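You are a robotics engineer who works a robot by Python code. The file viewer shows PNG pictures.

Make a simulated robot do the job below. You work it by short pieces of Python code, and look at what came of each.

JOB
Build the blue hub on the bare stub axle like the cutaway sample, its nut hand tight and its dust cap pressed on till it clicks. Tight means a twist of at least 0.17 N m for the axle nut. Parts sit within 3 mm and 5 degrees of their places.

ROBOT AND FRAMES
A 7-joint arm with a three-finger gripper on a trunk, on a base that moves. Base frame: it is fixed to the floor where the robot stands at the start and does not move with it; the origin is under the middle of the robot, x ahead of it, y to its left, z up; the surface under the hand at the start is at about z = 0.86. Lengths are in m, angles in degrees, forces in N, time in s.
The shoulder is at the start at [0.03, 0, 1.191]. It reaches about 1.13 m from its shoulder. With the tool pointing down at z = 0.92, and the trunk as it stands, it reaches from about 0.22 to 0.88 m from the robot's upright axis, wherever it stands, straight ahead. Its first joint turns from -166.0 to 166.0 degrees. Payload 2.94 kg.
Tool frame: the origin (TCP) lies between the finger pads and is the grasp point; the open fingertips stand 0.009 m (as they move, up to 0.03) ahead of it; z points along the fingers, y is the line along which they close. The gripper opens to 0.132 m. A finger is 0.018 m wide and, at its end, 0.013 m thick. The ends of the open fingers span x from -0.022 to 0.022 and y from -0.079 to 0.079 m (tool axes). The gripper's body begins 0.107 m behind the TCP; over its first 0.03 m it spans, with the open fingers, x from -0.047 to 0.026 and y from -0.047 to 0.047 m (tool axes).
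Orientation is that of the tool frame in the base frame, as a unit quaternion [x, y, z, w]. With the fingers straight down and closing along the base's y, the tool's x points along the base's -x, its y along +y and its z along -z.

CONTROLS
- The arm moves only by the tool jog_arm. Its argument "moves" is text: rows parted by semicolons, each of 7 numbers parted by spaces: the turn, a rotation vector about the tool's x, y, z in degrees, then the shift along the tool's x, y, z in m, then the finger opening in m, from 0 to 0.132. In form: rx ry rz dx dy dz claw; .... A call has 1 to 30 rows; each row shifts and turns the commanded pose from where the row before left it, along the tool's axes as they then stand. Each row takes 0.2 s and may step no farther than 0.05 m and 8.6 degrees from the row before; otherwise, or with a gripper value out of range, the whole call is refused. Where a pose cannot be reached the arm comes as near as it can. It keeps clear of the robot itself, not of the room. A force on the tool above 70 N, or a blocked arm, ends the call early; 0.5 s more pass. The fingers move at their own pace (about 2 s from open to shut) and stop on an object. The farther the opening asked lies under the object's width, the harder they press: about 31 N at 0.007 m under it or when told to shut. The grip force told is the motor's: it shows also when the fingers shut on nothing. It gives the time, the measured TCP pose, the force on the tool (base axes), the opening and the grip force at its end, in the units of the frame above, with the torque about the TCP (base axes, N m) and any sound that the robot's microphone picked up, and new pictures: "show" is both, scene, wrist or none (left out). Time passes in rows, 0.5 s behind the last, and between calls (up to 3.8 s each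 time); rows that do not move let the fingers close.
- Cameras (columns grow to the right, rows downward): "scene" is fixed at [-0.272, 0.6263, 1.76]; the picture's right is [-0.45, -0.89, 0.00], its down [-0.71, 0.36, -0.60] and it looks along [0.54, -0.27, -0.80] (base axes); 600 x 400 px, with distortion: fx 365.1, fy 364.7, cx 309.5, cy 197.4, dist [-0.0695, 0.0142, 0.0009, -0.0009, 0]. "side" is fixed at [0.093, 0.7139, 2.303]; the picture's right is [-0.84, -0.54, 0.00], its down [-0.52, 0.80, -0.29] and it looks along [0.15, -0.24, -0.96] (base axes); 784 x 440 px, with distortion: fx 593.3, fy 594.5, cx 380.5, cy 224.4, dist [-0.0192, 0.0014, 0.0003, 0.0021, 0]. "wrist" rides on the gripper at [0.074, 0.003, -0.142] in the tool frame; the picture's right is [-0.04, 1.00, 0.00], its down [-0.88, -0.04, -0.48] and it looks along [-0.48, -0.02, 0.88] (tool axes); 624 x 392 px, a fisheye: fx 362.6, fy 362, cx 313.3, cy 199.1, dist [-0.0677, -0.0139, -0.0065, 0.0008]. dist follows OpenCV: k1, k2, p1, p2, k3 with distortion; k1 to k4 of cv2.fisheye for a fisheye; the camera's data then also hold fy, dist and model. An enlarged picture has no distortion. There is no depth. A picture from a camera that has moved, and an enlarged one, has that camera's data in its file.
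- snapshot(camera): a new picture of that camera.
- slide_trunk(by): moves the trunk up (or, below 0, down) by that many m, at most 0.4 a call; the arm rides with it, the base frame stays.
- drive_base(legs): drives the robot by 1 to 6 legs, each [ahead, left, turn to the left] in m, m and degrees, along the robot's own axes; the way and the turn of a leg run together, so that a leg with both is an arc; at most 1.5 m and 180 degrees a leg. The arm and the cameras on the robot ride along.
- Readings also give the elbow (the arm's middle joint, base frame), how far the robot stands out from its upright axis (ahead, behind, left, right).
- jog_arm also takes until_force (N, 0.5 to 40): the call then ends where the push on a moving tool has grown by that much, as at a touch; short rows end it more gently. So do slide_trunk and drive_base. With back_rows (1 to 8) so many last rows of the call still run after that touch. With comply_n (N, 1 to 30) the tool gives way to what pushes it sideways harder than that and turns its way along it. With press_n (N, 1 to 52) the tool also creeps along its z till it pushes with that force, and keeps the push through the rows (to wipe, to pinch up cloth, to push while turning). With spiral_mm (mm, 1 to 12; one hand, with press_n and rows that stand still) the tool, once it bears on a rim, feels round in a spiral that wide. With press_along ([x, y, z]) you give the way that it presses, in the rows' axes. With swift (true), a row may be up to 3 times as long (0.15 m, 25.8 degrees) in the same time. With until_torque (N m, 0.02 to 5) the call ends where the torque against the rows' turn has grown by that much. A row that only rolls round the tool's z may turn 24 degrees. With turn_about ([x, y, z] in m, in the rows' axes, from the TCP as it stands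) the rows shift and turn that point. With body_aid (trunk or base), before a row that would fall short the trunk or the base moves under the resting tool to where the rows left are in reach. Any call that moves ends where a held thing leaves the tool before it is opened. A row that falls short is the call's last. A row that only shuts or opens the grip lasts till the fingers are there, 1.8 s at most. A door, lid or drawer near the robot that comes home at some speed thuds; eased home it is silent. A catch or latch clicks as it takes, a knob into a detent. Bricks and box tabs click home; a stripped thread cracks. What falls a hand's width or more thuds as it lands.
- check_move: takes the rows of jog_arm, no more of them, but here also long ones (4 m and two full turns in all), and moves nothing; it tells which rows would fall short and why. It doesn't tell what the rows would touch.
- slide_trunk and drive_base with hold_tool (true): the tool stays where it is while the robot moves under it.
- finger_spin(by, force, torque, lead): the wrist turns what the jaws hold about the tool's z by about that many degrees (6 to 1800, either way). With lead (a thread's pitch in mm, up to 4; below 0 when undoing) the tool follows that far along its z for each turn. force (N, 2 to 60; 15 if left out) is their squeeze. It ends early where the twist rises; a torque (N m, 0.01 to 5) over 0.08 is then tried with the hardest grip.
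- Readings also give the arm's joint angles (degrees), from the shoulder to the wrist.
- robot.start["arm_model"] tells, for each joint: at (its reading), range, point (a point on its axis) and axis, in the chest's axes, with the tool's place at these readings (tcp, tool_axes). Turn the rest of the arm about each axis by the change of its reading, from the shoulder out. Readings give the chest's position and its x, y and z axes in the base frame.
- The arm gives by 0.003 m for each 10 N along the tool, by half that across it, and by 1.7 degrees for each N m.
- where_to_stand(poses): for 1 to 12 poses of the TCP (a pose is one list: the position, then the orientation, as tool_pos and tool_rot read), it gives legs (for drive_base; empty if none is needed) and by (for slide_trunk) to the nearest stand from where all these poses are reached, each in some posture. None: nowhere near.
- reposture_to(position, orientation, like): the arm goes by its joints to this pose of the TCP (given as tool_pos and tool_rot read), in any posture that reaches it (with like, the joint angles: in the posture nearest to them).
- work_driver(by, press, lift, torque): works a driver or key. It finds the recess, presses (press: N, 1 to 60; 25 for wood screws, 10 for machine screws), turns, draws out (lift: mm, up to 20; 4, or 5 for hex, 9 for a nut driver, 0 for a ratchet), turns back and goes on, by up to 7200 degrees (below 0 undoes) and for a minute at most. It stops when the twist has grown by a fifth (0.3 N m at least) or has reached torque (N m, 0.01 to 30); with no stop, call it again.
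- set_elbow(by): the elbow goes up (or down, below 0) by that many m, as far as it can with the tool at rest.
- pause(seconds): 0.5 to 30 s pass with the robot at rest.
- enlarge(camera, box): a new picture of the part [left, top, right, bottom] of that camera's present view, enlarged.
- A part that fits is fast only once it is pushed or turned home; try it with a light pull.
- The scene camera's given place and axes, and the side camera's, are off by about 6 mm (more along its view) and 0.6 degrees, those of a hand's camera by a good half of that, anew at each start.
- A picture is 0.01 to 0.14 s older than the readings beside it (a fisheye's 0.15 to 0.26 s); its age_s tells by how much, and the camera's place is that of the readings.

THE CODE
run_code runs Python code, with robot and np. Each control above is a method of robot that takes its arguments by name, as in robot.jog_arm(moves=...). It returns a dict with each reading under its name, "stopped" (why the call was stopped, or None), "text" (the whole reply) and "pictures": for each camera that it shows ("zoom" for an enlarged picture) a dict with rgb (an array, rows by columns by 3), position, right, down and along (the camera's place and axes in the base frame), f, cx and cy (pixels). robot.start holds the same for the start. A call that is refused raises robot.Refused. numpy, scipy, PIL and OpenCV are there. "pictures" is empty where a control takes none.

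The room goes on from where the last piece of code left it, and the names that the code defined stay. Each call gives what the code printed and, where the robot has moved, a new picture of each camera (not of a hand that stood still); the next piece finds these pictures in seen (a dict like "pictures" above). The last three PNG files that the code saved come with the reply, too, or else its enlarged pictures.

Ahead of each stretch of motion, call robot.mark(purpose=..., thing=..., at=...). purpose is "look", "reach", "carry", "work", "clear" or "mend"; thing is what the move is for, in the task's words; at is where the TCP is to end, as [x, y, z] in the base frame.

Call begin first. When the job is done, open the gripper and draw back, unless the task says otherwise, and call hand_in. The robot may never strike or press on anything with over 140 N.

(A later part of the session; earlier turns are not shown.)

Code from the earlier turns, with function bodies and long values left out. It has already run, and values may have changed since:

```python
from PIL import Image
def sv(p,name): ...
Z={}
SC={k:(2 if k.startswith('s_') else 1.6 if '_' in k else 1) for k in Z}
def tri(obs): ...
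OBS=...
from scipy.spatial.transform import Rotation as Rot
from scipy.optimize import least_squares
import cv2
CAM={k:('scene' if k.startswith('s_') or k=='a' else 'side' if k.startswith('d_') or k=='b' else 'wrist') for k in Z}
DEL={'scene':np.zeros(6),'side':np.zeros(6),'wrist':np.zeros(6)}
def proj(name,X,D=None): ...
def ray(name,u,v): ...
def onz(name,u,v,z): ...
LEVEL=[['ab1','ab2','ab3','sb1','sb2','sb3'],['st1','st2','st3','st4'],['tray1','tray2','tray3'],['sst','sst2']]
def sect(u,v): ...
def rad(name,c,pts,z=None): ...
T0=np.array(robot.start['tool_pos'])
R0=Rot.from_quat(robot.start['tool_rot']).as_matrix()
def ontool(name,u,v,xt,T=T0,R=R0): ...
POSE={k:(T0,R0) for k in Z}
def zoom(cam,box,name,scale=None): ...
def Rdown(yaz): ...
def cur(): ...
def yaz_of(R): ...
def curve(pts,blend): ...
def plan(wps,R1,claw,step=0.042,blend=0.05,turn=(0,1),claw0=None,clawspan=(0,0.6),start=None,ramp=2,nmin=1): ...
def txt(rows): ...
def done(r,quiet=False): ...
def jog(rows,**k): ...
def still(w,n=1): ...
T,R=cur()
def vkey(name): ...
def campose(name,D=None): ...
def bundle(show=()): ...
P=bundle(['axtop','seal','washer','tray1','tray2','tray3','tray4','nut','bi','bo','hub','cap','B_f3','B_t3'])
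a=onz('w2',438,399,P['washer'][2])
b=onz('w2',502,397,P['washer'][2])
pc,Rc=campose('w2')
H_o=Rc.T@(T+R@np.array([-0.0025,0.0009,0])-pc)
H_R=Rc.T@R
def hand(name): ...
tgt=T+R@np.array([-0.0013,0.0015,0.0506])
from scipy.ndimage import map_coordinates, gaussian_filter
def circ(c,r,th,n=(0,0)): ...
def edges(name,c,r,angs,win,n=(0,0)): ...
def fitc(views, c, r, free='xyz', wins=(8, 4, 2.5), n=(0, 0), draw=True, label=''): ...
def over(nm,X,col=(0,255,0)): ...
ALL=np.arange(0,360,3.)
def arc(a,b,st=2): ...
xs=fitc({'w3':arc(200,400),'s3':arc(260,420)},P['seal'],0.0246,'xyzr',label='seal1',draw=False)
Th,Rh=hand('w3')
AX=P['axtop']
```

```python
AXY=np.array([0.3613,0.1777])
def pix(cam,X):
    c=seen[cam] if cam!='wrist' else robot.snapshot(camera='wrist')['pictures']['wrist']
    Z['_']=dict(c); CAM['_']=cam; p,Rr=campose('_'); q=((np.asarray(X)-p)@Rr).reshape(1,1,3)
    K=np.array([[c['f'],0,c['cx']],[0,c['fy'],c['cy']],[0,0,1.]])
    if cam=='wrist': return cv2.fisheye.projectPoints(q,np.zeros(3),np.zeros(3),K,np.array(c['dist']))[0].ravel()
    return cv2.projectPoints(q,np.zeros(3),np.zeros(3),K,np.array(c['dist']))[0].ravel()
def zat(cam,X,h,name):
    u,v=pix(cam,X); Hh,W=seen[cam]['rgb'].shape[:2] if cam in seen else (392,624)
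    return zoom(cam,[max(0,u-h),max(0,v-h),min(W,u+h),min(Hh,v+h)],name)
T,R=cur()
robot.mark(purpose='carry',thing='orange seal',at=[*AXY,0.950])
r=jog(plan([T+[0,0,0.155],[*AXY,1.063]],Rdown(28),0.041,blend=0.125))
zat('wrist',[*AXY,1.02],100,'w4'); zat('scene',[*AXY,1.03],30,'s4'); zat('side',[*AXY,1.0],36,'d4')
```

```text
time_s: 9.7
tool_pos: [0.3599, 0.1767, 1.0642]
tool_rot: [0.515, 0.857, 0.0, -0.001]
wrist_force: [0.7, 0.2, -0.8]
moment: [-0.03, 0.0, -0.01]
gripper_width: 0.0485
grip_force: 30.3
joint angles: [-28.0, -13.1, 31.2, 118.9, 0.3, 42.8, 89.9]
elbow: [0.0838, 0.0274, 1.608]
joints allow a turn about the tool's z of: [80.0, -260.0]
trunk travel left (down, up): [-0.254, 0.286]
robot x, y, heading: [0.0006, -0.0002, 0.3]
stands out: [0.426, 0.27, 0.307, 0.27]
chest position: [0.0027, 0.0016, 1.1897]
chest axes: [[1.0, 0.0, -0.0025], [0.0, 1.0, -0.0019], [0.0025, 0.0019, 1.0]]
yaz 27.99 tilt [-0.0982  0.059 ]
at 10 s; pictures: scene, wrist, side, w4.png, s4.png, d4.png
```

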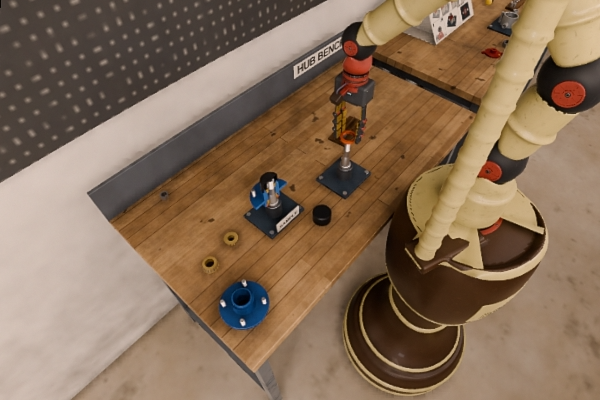

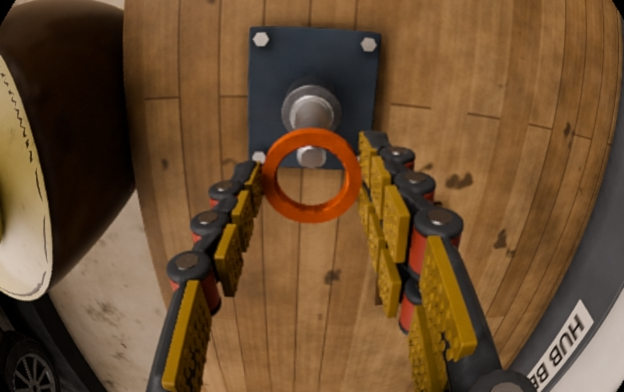

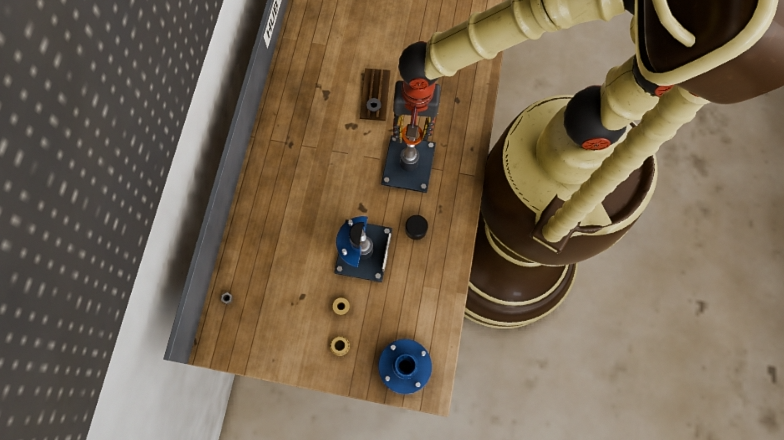

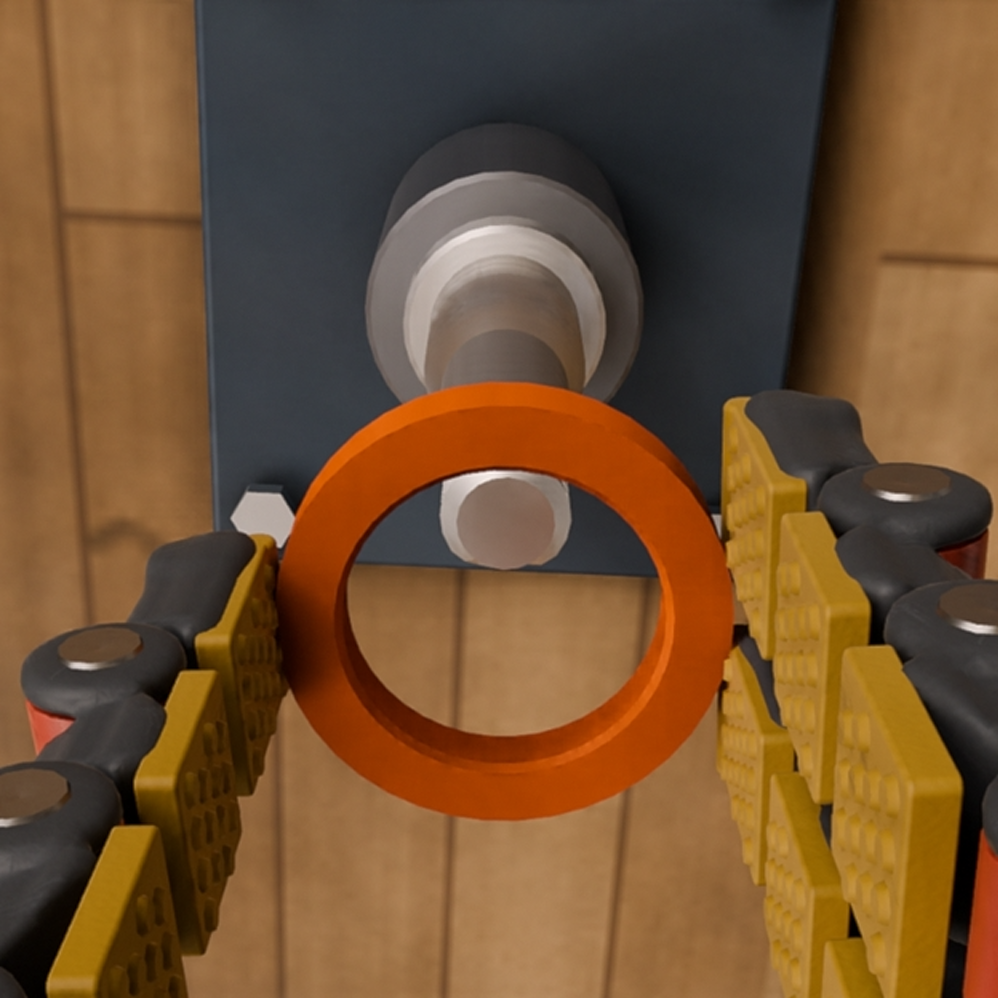

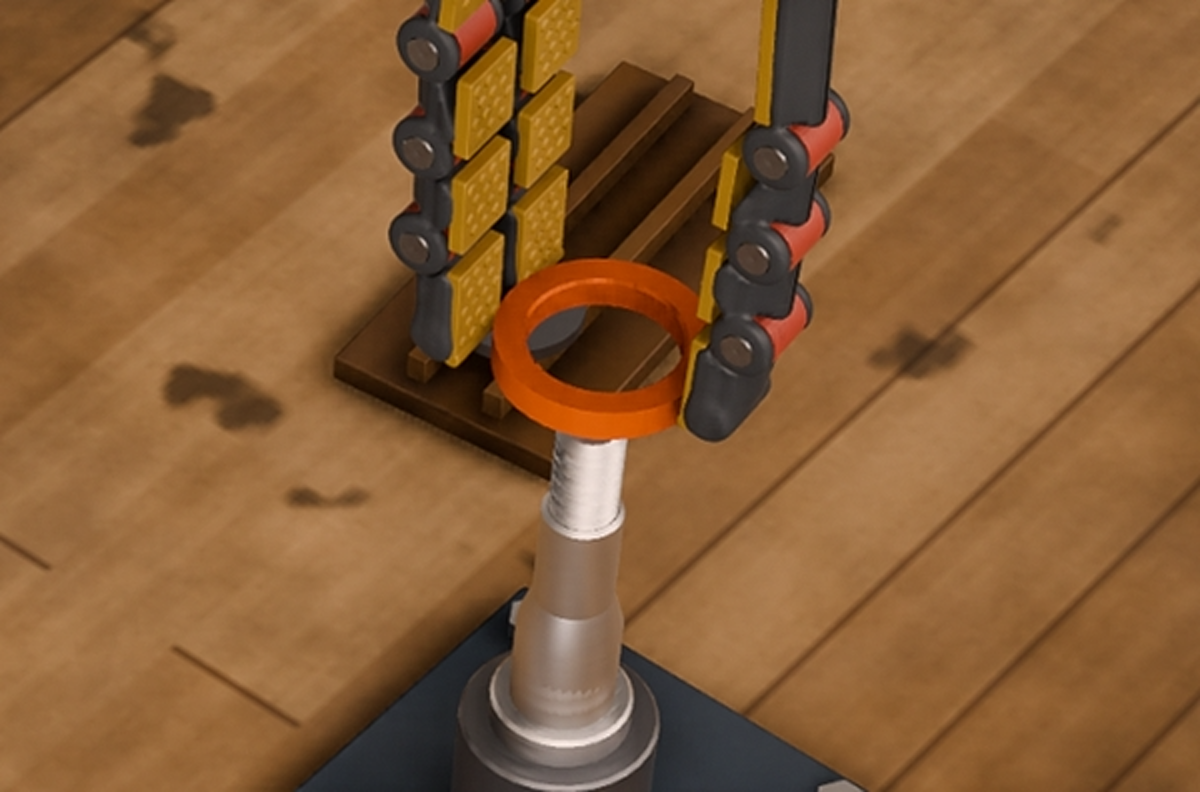

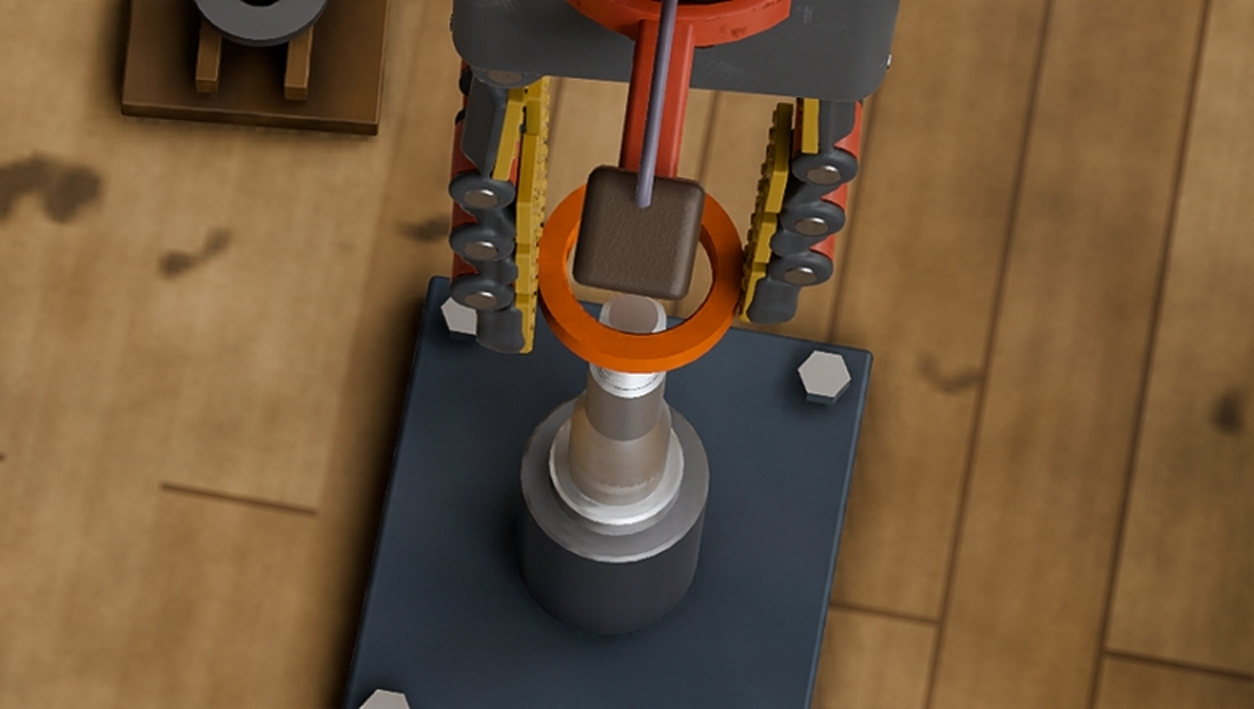

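```python
zoom('wrist',[225,10,405,190],'w4b')
OBS['axtop']+=[('w4',505.5,523)]
OBS.update({'C_f2':[('s4',418,150),('d4',480,249)],'C_f3':[('s4',414,246),('d4',480,298),('w4',906,479)],'C_t2':[('s4',753,258),('d4',811,225)],'C_t3':[('s4',736,350),('d4',800,274),('w4',99,646)]})
P=bundle(['axtop','C_f3','C_t3'])
Th,Rh=hand('w4'); print(Th)
xs=fitc({'w4':arc(200,400),'s4':arc(270,420)},Th+Rh@[0,0.0004,0.0166],0.0245,'xyzr',label='seal',draw=False,wins=(12,6,3))
xs=fitc({'w4':ALL,'s4':arc(270,540)},xs[:3],0.0245,'xyzrab',label='seal',n=np.radians(5)*np.array([np.cos(np.radians(298)),np.sin(np.radians(298))]),wins=(6,4,3,2))
```

```text
scene [ 1.5111 -1.1378 -7.9231] [ 0.219   0.2512 -0.0251]
side [-6.5579  1.1888  0.6078] [ 0.2033 -0.0023 -0.2651]
wrist [ 0.9493 -0.4103  1.3867] [0.1416 0.0488 0.0925]
[0.3292 0.2449 1.2077] [-0.0928  0.0585  0.0176] [-0.0068 -0.0474  0.0186]
[0.3553 0.3396 1.4083] [ 0.0279 -0.1724  0.1083] [-0.128  -0.0023  0.0582]
[0.5193 0.1123 1.0995] [ 0.1132  0.0907 -0.1028] [ 0.2103  0.0642 -0.0518]
axtop [0.3616 0.1779 1.0206] [('s_axle', [0.1, -0.9]), ('d_axle', [1.1, -1.4]), ('w_axle', [1.5, 0.1]), ('s_tray', [1.0, -0.1]), ('w4', [-0.3, 0.0])]
C_f3 [0.3829 0.2147 1.0711] [('s4', [-0.3, 0.3]), ('d4', [0.4, 0.1]), ('w4', [0.1, 0.1])]
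C_t3 [0.3246 0.1693 1.0711] [('s4', [0.7, -0.4]), ('d4', [-0.0, 0.2]), ('w4', [0.1, -0.1])]
[0.3616 0.1769 1.0649]
seal c [0.362  0.1769 1.0472] dia 49.24 tilt [0. 0.] medres 0.19 inl 150/165
seal c [0.3621 0.1767 1.0472] dia 49.09 tilt [ 0.21 -0.25] medres 0.17 inl 227/238
at 10 s; pictures: w4b.png, w4.png, s4.png
```

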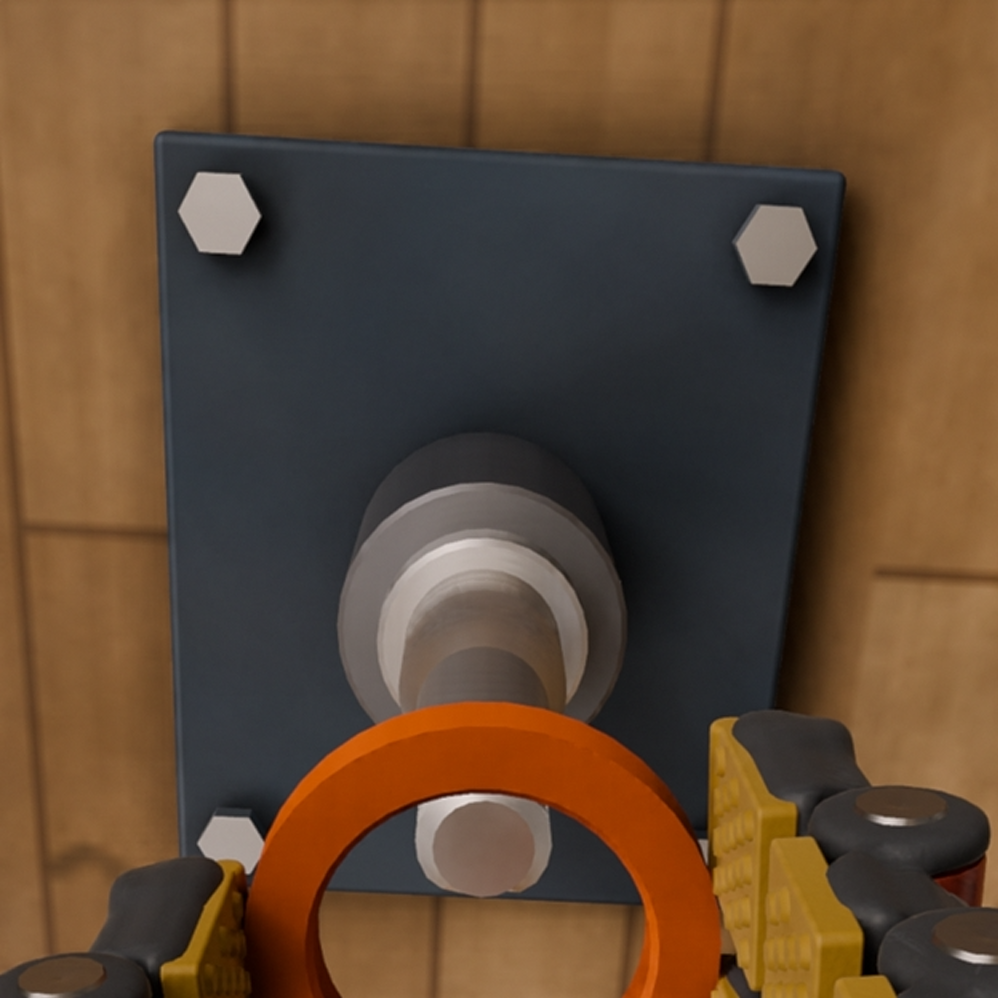

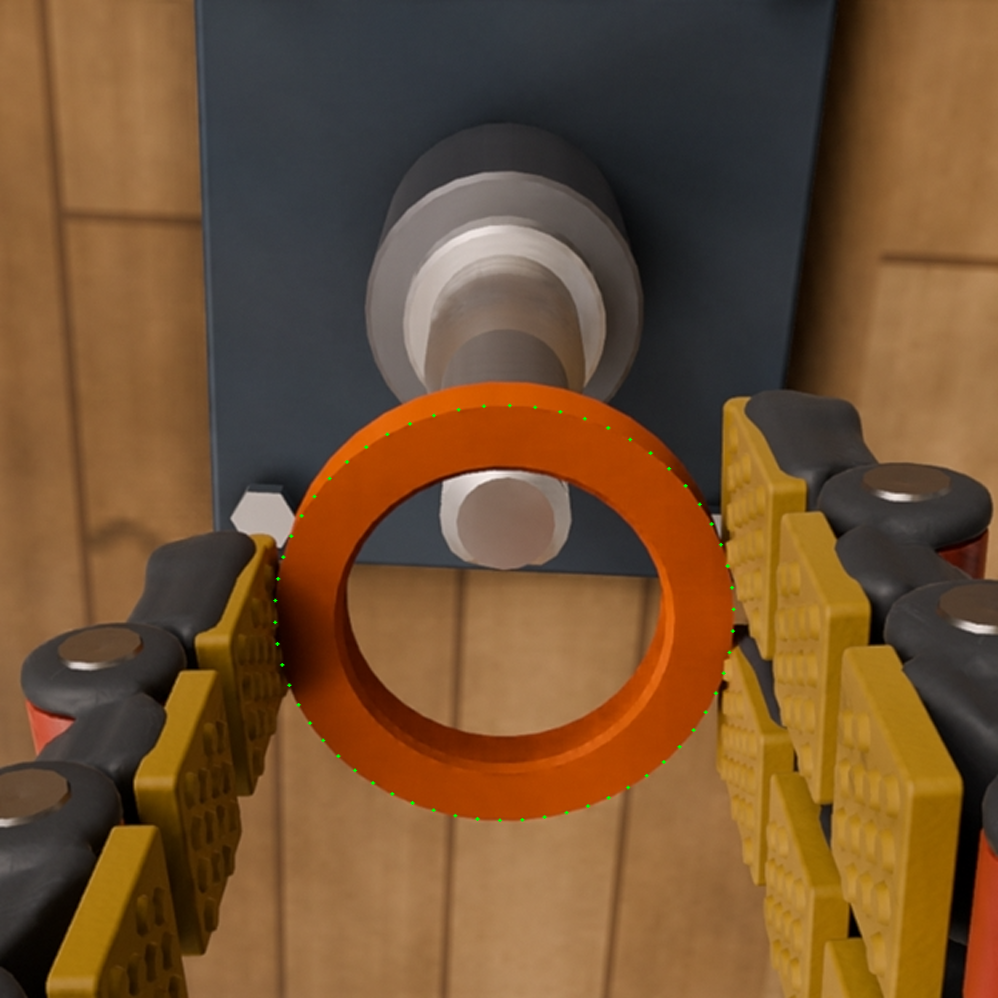

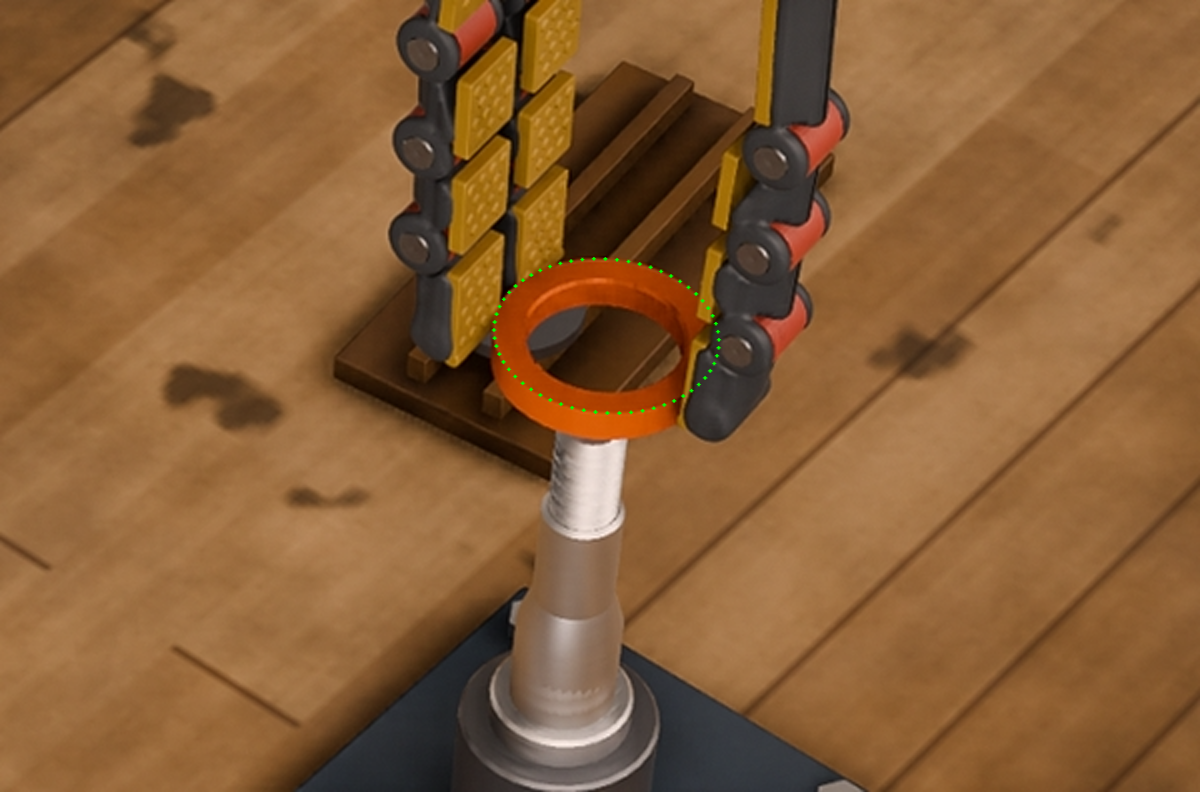

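```python
OBS['ab2']+=[('w4b',219.5,213)]; OBS['ab1']+=[('w4b',776,245.5)]
P=bundle(['axtop','ab1','ab2','ab3'])
xs=fitc({'w4':ALL,'s4':arc(270,540)},xs[:3],0.0245,'xyzr',label='seal',draw=False)
xc=fitc({'w_axle':arc(0,180),'s_axle':arc(50,240),'d_axle':arc(20,210),'w4':arc(10,220)},AX-[0,0,.0875],0.017,'xyzr',label='collar',draw=False,wins=(3,2))
def rel(d,claw,step=0.03,R1=None,**k):
    T,R=cur(); return plan([T+d],R if R1 is None else R1,claw,step=step,**k)
d=np.r_[xc[:2]-xs[:2],0.938+0.008-xs[2]]; print(d)
r=jog(rel(d,0.041))
zat('wrist',[*AXY,0.945],75,'w5'); zat('scene',[*AXY,0.95],30,'s5')
xs=fitc({'w5':arc(-30,260),'s5':arc(0,180)},xs[:3]+d,0.0245,'xyzr',label='seal')
```

```text
scene [ 2.0702 -1.2769 -7.7987] [ 0.2186  0.2227 -0.0022]
side [-5.6916  0.686   0.9473] [ 0.1831 -0.0305 -0.255 ]
wrist [ 0.7103 -0.659   1.0828] [0.0825 0.0635 0.0986]
[0.3292 0.2449 1.2077] [-0.0764 -0.0721  0.1365] [-0.0789 -0.0572  0.0073]
[0.3553 0.3396 1.4083] [ 0.0184 -0.1229  0.0588] [-0.0815  0.0126  0.0678]
[0.5193 0.1123 1.0995] [ 0.0945  0.1623 -0.1786] [ 0.2647  0.062  -0.0474]
axtop [0.3614 0.1779 1.0209] [('s_axle', [0.3, -1.0]), ('d_axle', [1.1, -1.7]), ('w_axle', [1.2, 0.3]), ('s_tray', [1.2, -0.2]), ('w4', [-0.3, -0.5])]
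ab1 [0.3834 0.2498 0.8819] [('s_axle', [-0.0, 0.9]), ('d_axle', [-0.1, -0.0]), ('w4b', [0.1, 0.2])]
ab2 [0.2948 0.2133 0.8819] [('s_axle', [-0.7, -0.1]), ('d_axle', [-0.0, 0.3]), ('s_cap', [0.1, 0.1]), ('w4b', [-0.2, 0.3])]
ab3 [0.3388 0.1059 0.8819] [('s_axle', [0.1, 0.2]), ('d_axle', [1.0, -1.7]), ('w_axle', [0.9, -0.1])]
seal c [0.3618 0.1768 1.0475] dia 48.97 tilt [0. 0.] medres 0.29 inl 226/241
collar c [0.3613 0.1778 0.9336] dia 34.02 tilt [0. 0.] medres 0.16 inl 378/383
[-0.0006  0.001  -0.1015]
time_s: 11.3
tool_pos: [0.3602, 0.1776, 0.9605]
tool_rot: [0.515, 0.857, 0.0, -0.001]
wrist_force: [-0.8, 0.9, 0.1]
moment: [0.0, 0.03, 0.01]
gripper_width: 0.0485
grip_force: 29.7
joint angles: [-28.2, -5.4, 39.3, 117.8, 0.3, 28.0, 90.0]
elbow: [0.1513, 0.0649, 1.5736]
joints allow a turn about the tool's z of: [80.0, -260.0]
trunk travel left (down, up): [-0.254, 0.286]
robot x, y, heading: [0.0006, -0.0002, 0.3]
stands out: [0.425, 0.27, 0.307, 0.27]
chest position: [0.0031, 0.0019, 1.1897]
chest axes: [[1.0, 0.0, -0.0028], [0.0, 1.0, -0.0022], [0.0028, 0.0022, 1.0]]
yaz 27.99 tilt [-0.0982  0.059 ]
seal c [0.3605 0.1771 0.9456] dia 48.79 tilt [0. 0.] medres 0.36 inl 149/173
at 11 s; pictures: scene, wrist, side, w5.png, s5.png
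```

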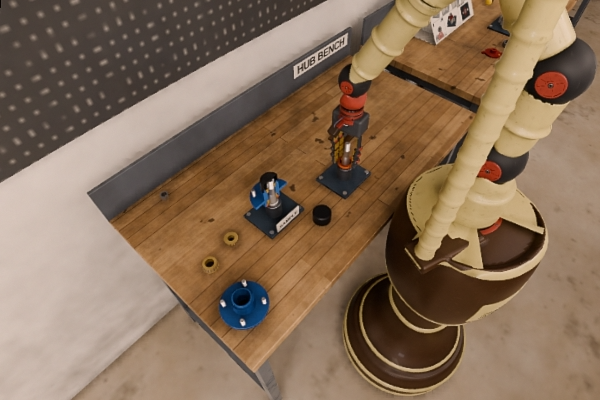

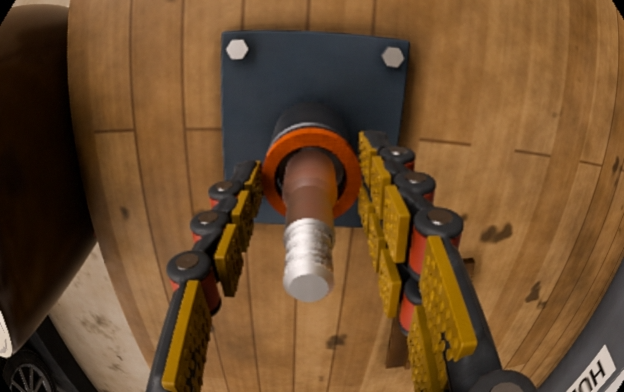

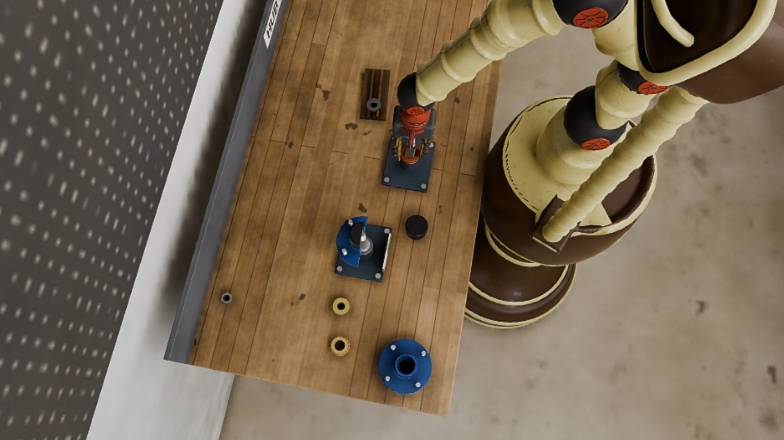

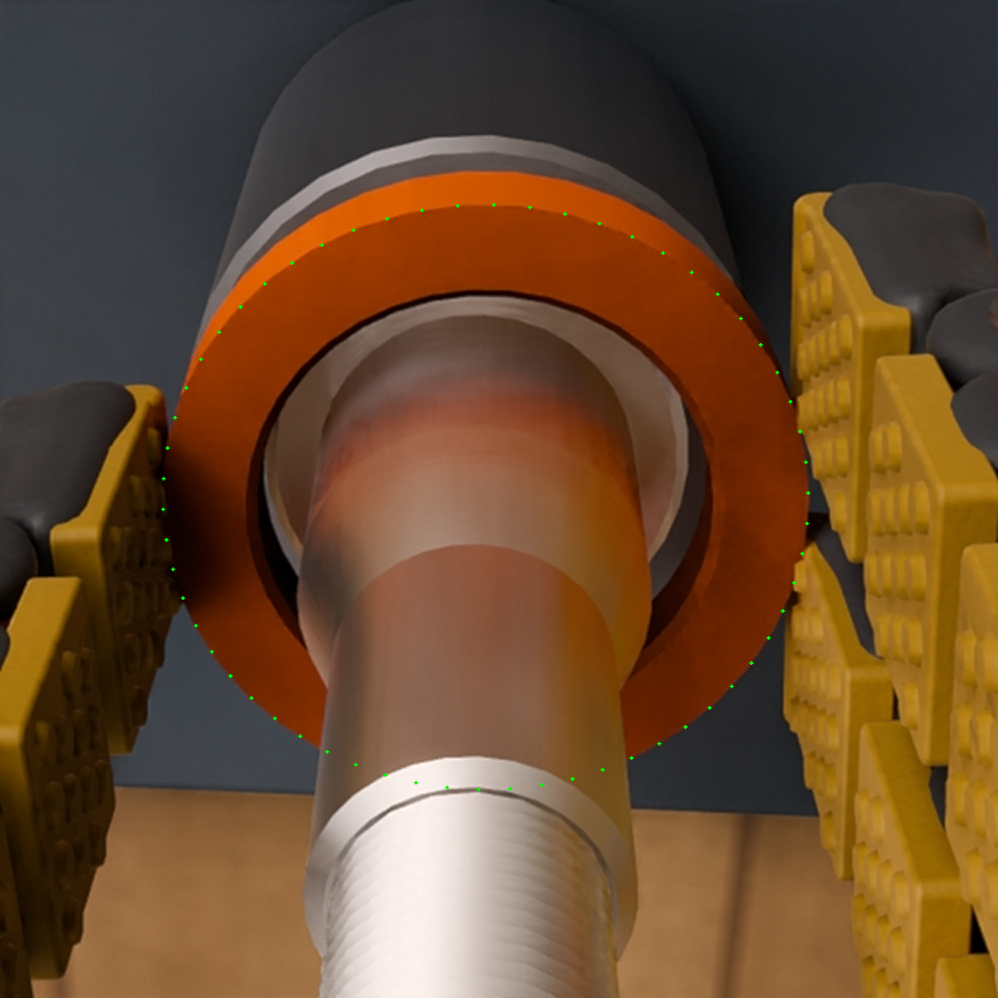

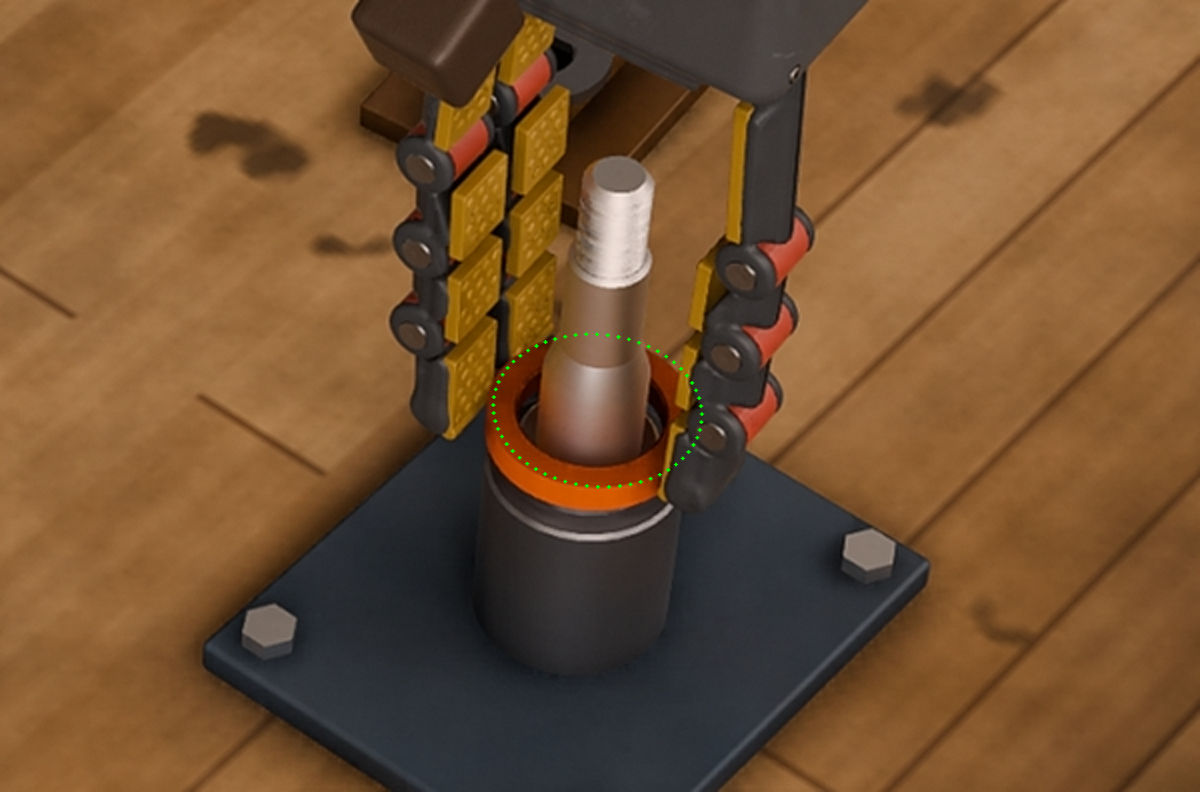

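```python
from scipy import ndimage as ndi
def rect(name,c,h,res=0.0001):
    g=np.arange(-h,h+1e-9,res); X=np.stack(np.meshgrid(g,-g),-1); X=np.concatenate([X,0*X[...,:1]],-1)+c
    uv=((proj(name,X)+.5)/SC[name]-.5).astype(np.float32)
    return cv2.remap(Z[name]['rgb'],uv[...,0],uv[...,1],cv2.INTER_CUBIC),X
def bolt(name,c):
    im,X=rect(name,c,0.011); g=im[...,0].astype(float); m=g.shape[0]//2
    hi=np.median(g[m-15:m+15,m-15:m+15]); lo=np.percentile(g,25)
    lab,_=ndi.label(ndi.binary_opening(g>(hi+lo)/2,iterations=3)); k=lab==lab[m,m]
    return proj(name,X[k].mean(0)),k.sum()*0.01
def locate(name,extra=(),bolts=('ab1','ab2')):
    ob=[]
    for b in bolts:
        uv,a=bolt(name,P[b]); ob.append((name,P[b],uv)); print(b,'area %.1f'%a,(proj(name,P[b])-uv).round(1))
    ob+=list(extra); k=vkey(name)
    def res(x):
        D=dict(DEL); D[k]=x
        return np.r_[np.concatenate([(proj(n,X,D)-uv)/SC[n]/0.6 for n,X,uv in ob]),x/np.array([.0006]*3+[.002]*3)]
    s=least_squares(res,np.zeros(6),x_scale=1e-3); DEL[k]=s.x; print('view',s.x[:3]*1000,np.degrees(s.x[3:]),s.fun[:-6].round(1))
def axtop_obs(name):
    x=fitc({name:ALL},P['axtop'],0.00596,'xy',label='axtop',draw=False,wins=(8,5,3,2)); return (name,P['axtop'],proj(name,x[:3]))
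zoom('wrist',[210,0,420,210],'w5b'); zat('wrist',P['axtop'],70,'w5c')
over('w5c',circ(P['axtop'],0.00596,np.radians(ALL)),(255,0,0))
locate('w5b',[axtop_obs('w5c')])
over('w5c',circ(P['axtop'],0.00596,np.radians(ALL)))
zat('scene',[*AXY,0.95],30,'s5')
x1=fitc({'w5':arc(-30,260)},xs[:3],0.0245,'xyz',label='seal mono',draw=False,wins=(14,8,4,2))
xs=fitc({'w5':arc(-30,260),'s5':arc(0,180)},x1[:3],0.0245,'xyzr',label='seal',draw=False); over('s5',circ(xs[:3],xs[3],np.radians(ALL)))
fitc({'w5':arc(10,220)},xc[:3],0.017,'xy',label='collar',draw=False,wins=(4,2))
```

```text
axtop c [0.3611 0.178  1.0209] dia 11.92 tilt [0. 0.] medres 0.69 inl 53/85
ab1 area 132.7 [13.3 -2.4]
ab2 area 131.8 [14.3 -4.4]
view [-0.3132  0.2449 -0.328 ] [0.1223 0.3972 0.3961] [-0.3 -0.9  2.5 -0.2 -0.8  0.4]
seal mono c [0.3613 0.1775 0.9453] dia 49.00 tilt [0. 0.] medres 0.38 inl 111/134
seal c [0.3615 0.1772 0.9445] dia 49.19 tilt [0. 0.] medres 0.46 inl 185/211
collar c [0.3611 0.1778 0.9336] dia 34.00 tilt [0. 0.] medres 0.65 inl 45/68
at 11 s; pictures: w5b.png, w5c.png, s5.png
```

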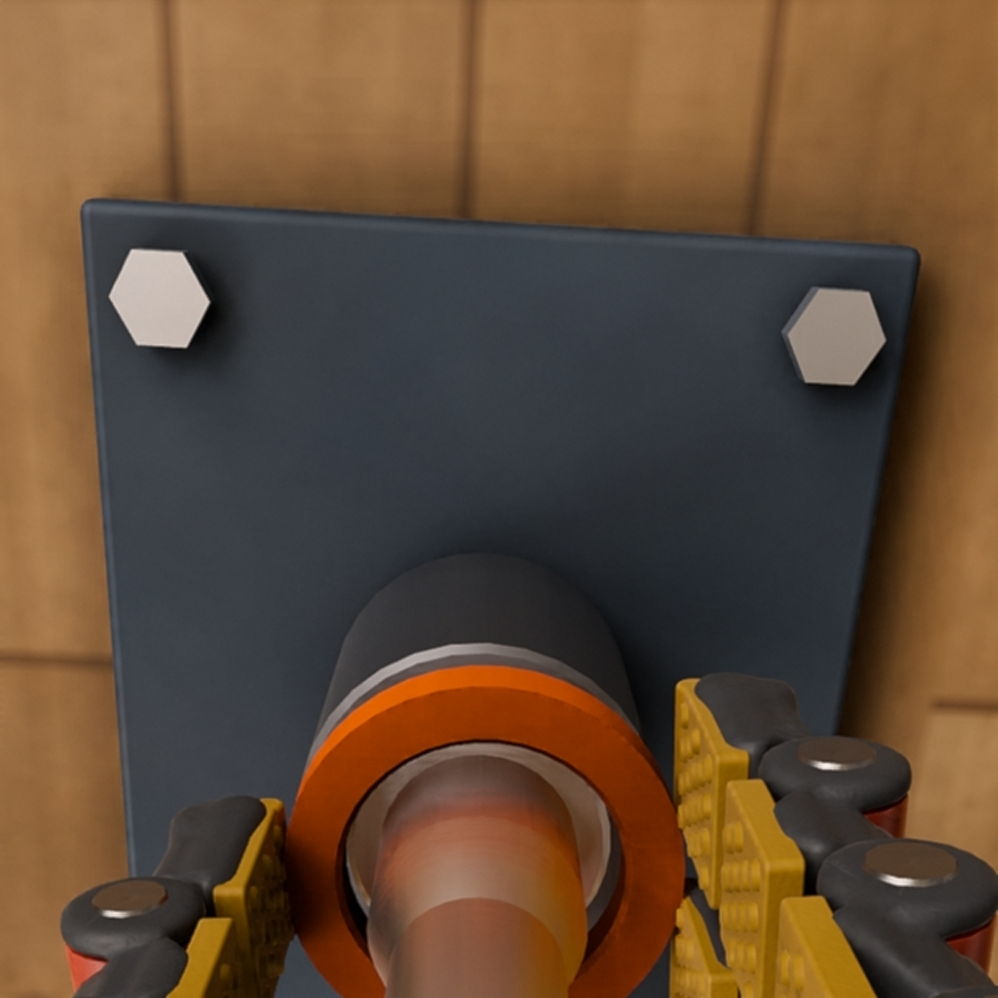

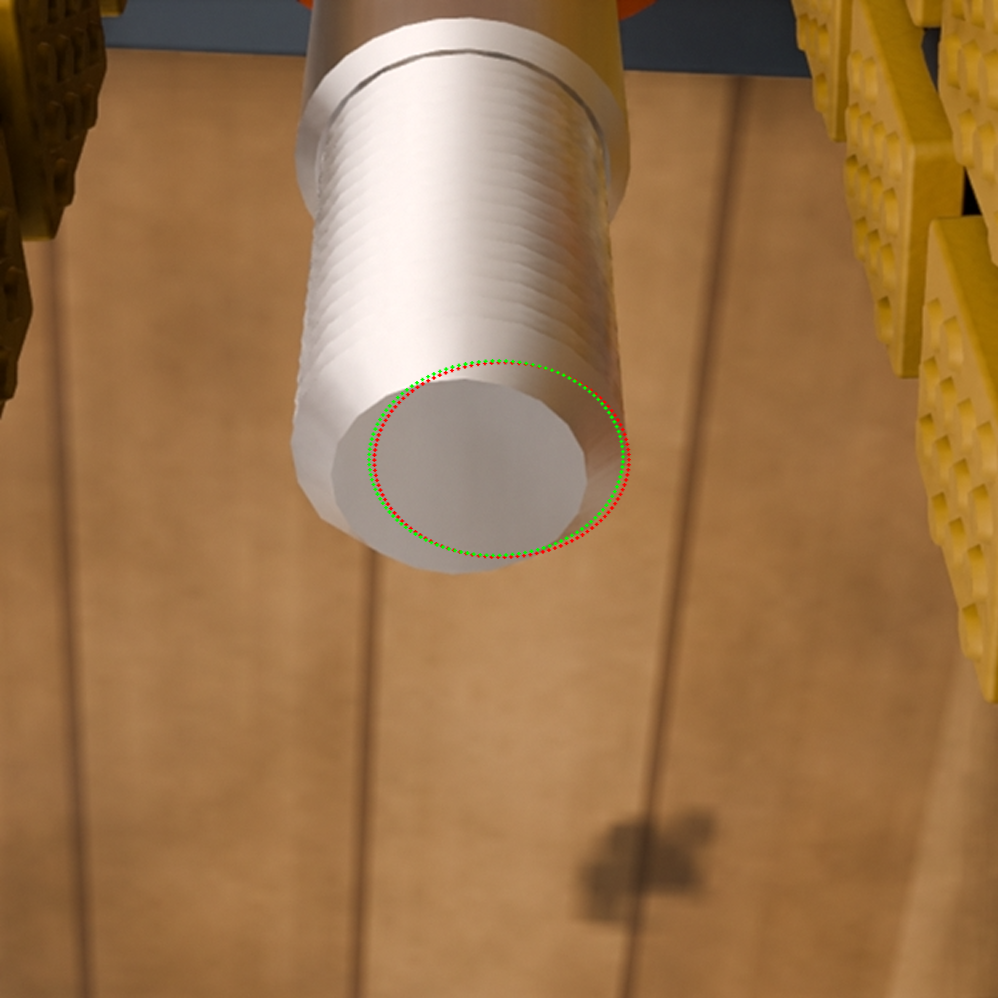

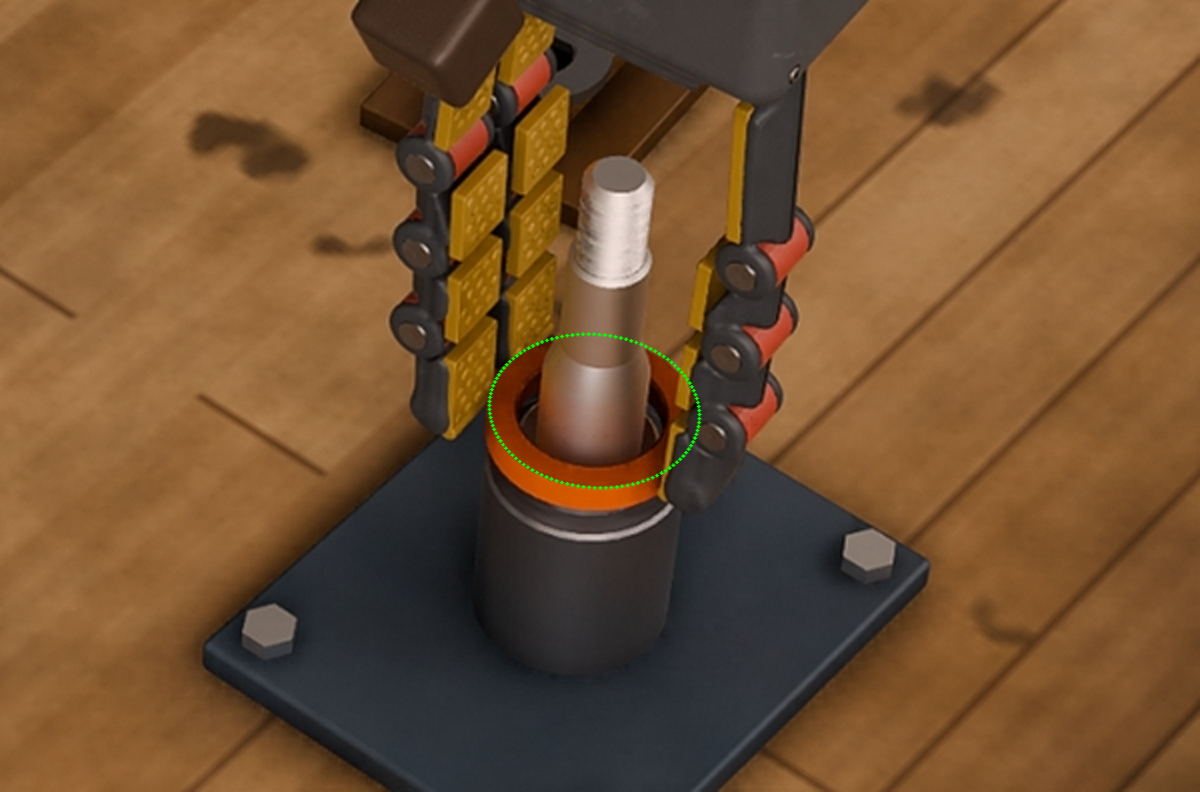

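```python
import inspect
def locate(name,extra=(),bolts=('ab1','ab2')):
    ob=[]
    for b in bolts:
        uv,a=bolt(name,P[b]); ob.append((name,P[b],uv)); print(b,'area %.1f'%a,(proj(name,P[b])-uv).round(1))
    ob+=list(extra); k=vkey(name)
    def res(x):
        D=dict(DEL); D[k]=x
        return np.r_[np.concatenate([(proj(n,X,D)-uv)/SC[n]/0.6 for n,X,uv in ob]),x/np.array([.001]*3+[.002]*3)]
    s=least_squares(res,np.zeros(6),x_scale=1e-3); DEL[k]=s.x; print('view',s.x[:3]*1000,np.degrees(s.x[3:]),s.fun[:-6].round(1))
def bundle(show=()):
    keys=list(OBS); X0=np.array([tri(OBS[k])[0] for k in keys])
    cams=['scene','side','wrist']+sorted({vkey(o[0]) for k in keys for o in OBS[k] if CAM[o[0]]=='wrist'})
    byim={}
    for i,k in enumerate(keys):
        for n,u,v in OBS[k]: byim.setdefault(n,[]).append((i,u,v))
    byim={n:(np.array([a[0] for a in l]),np.array([a[1:] for a in l])) for n,l in byim.items()}
    LI=[[keys.index(k) for k in L] for L in LEVEL]; nc=len(cams); ia=[keys.index(k) for k in ('axtop','ab1','ab3')]
    def unpack(x): return dict(zip(cams,x[:6*nc].reshape(-1,6))),x[6*nc:].reshape(-1,3)
    def res(x):
        D,X=unpack(x); r=[]
        for n,(ii,uv) in byim.items(): r.append(((proj(n,X[ii],D)-uv)/SC[n]/0.6).ravel())
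        for c in D:
            sg=np.array([.004,.004,.007,.007,.007,.007])*(0.55 if c=='wrist' else 1) if isinstance(c,str) else np.array([.001]*3+[.002]*3)
            r.append(D[c]/sg)
        for L in LI: r.append((X[L,2]-X[L,2].mean())/0.0002)
        r.append((X[ia[0]]-(X[ia[1]]+X[ia[2]])/2)[:2]/0.0001)
        return np.concatenate(r)
    s=least_squares(res,np.r_[np.concatenate([DEL.get(c,np.zeros(6)) for c in cams]),X0.ravel()],x_scale=0.001,loss='soft_l1',f_scale=2)
    D,X=unpack(s.x); DEL.update(D); P=dict(zip(keys,X))
    for c in D: print(c if isinstance(c,str) else np.array(c),D[c][:3]*1000,np.degrees(D[c][3:]))
    for k in show: print(k,P[k],[(n,(proj(n,P[k])-[u,v]).round(1).tolist()) for n,u,v in OBS[k]])
    return P
OBS['axtop']+=[('w5c',459,474)]
for b in ('ab1','ab2'): OBS[b]+=[('w5b',*bolt('w5b',P[b])[0])]
OBS.update({'D_f3':[('s5',413,333),('w5b',837,752)],'D_f2':[('s5',416,250),('w5b',910,862)],'D_t3':[('s5',711,436),('w5b',130,897)]})
LEVEL.append(['nut','bi','bo'])
P=bundle(['axtop','ab1','ab2','ab3','D_f3','D_t3','nut','bi','bo','hub','cap','washer'])
x1=fitc({'w5':arc(-30,260)},xs[:3],0.0245,'xyz',label='seal mono',draw=False,wins=(14,8,4,2))
xs=fitc({'w5':arc(-30,260),'s5':arc(0,180)},x1[:3],0.0245,'xyzr',label='seal',draw=False)
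xc=fitc({'w5':arc(10,220)},xc[:3],0.017,'xy',label='collar',draw=False,wins=(4,2))
for n,pre in (('w2','B_'),('w4','C_'),('w5','D_')):
    Th,Rh=hand(n); print(n,Th,POSE[n][0],'yaz',yaz_of(Rh).round(2),np.degrees(Rh[:2,2]),[Rh.T@(P[pre+k]-Th) for k in ('f3','t3')])
print('seal in hand',Rh.T@(xs[:3]-Th))
```

```text
scene [ 2.8592 -0.5216 -7.9498] [0.2813 0.1639 0.0013]
side [-3.7623  1.5026  0.995 ] [ 0.2109 -0.1073 -0.2664]
wrist [ 1.0543 -0.893  -0.0007] [0.0784 0.1028 0.1176]
[0.3279 0.2447 1.1049] [ 1.4897 -0.0871  0.407 ] [ 0.0693 -0.0065  0.0537]
[0.3292 0.2449 1.2077] [-0.7103 -0.0126  0.2199] [-0.1012 -0.0307  0.0103]
[0.3553 0.3396 1.4083] [-0.0548 -0.3476 -0.0141] [-0.1532  0.0065  0.0315]
[0.5193 0.1123 1.0995] [-0.2609  0.2635 -0.6329] [ 0.2689  0.0594 -0.0656]
axtop [0.361  0.1785 1.022 ] [('s_axle', [0.6, -0.9]), ('d_axle', [1.4, -1.7]), ('w_axle', [0.8, -0.0]), ('s_tray', [1.6, -0.1]), ('w4', [-0.7, -0.5]), ('w5c', [0.2, -0.0])]
ab1 [0.3833 0.2503 0.8831] [('s_axle', [0.1, 1.1]), ('d_axle', [-0.1, -0.0]), ('w4b', [0.3, 0.0]), ('w5b', [0.2, 0.2])]
ab2 [0.2947 0.2138 0.883 ] [('s_axle', [-0.4, -0.3]), ('d_axle', [-0.0, -0.0]), ('s_cap', [0.4, -0.0]), ('w4b', [-0.1, 0.5]), ('w5b', [0.0, -0.5])]
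ab3 [0.3387 0.1066 0.8831] [('s_axle', [0.1, 0.3]), ('d_axle', [0.9, -1.6]), ('w_axle', [1.1, 0.1])]
D_f3 [0.3827 0.2163 0.9694] [('s5', [-2.0, -0.2]), ('w5b', [-0.4, 0.2])]
D_t3 [0.3245 0.1707 0.9685] [('s5', [-0.1, 0.1]), ('w5b', [-0.0, 0.0])]
nut [0.5405 0.7171 0.8837] [('s_nut', [-1.3, -0.1]), ('d_nut', [0.8, -0.4]), ('w_nut', [-0.5, -0.2])]
bi [0.2489 0.6602 0.8837] [('s_bear', [0.3, -0.0]), ('d_bear', [-0.2, 0.2])]
bo [0.2977 0.5821 0.8837] [('s_bear', [-0.1, -0.2]), ('d_bear', [0.2, 0.1])]
hub [0.094 0.617 0.94 ] [('s_hub', [-0.4, 0.2]), ('d_hub', [0.1, -0.3])]
cap [0.2517 0.3166 0.9027] [('s_cap', [0.4, -0.2]), ('d_cap', [-0.2, 0.2])]
washer [0.526  0.0924 0.8881] [('s_tray', [1.2, 1.2]), ('w_tray', [0.0, 0.4]), ('w2', [0.8, -0.7]), ('s2', [0.6, -1.1]), ('d2', [0.6, -0.3])]
seal mono c [0.362  0.1783 0.9452] dia 49.00 tilt [0. 0.] medres 0.24 inl 124/134
seal c [0.362  0.1783 0.9452] dia 49.00 tilt [0. 0.] medres 0.30 inl 194/215
collar c [0.3615 0.1779 0.9336] dia 34.00 tilt [0. 0.] medres 0.78 inl 44/76
w2 [0.5521 0.0459 0.9583] [0.5505 0.0467 0.9567] yaz 28.81 [-0.0139 -0.0997] [array([ 0.0236,  0.0484, -0.0094]), array([ 0.0105, -0.0486, -0.0076])]
w4 [0.3611 0.1773 1.0659] [0.3599 0.1767 1.0642] yaz 27.93 [ 0.1768 -0.2102] [array([ 0.0237,  0.0364, -0.0068]), array([ 0.0108, -0.0362, -0.0065])]
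w5 [0.3615 0.1784 0.9626] [0.3602 0.1776 0.9605] yaz 27.97 [ 0.0558 -0.0739] [array([ 0.0235,  0.0365, -0.0068]), array([ 0.0105, -0.0363, -0.0059])]
seal in hand [-0.0003  0.0004  0.0174]
at 11 s; pictures: none, as the robot has not moved
```

```python
AXY=P['axtop'][:2].copy()
def steps(ds,claw):
    T,R=cur(); return [[0,0,0,*(R.T@np.array(d,float)),claw] for d in ds]
r=jog(steps([[-0.0009,0.0001,-0.001]]+[[0,0,-0.0025]]*6,0.041),until_force=8)
zat('wrist',[*AXY,0.935],75,'w6'); zat('scene',[*AXY,0.95],30,'s6')
xs=fitc({'s6':arc(0,180)},[*AXY,0.935],0.0245,'z',label='seal')
```

```text
time_s: 13.4
tool_pos: [0.3608, 0.1784, 0.9508]
tool_rot: [0.515, 0.857, 0.0, -0.001]
wrist_force: [-1.4, -0.1, 2.5]
moment: [0.01, -0.03, -0.02]
gripper_width: 0.0485
grip_force: 30.3
joint angles: [-28.2, -4.3, 40.1, 117.3, 0.2, 26.7, 90.1]
elbow: [0.162, 0.0707, 1.5723]
joints allow a turn about the tool's z of: [80.0, -260.0]
trunk travel left (down, up): [-0.254, 0.286]
robot x, y, heading: [0.0006, -0.0002, 0.3]
stands out: [0.425, 0.27, 0.307, 0.27]
chest position: [0.0027, 0.0017, 1.1897]
chest axes: [[1.0, 0.0, -0.0024], [0.0, 1.0, -0.002], [0.0024, 0.002, 1.0]]
stopped in row 7: the force on the tool changed by as much as was asked; the commanded pose now lies on the row's line, as far along as the tool got
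yaz 27.99 tilt [-0.0982  0.059 ]
seal c [0.361  0.1785 0.936 ] dia 49.00 tilt [0. 0.] medres 0.61 inl 62/74
at 13 s; pictures: scene, wrist, side, w6.png, s6.png
```

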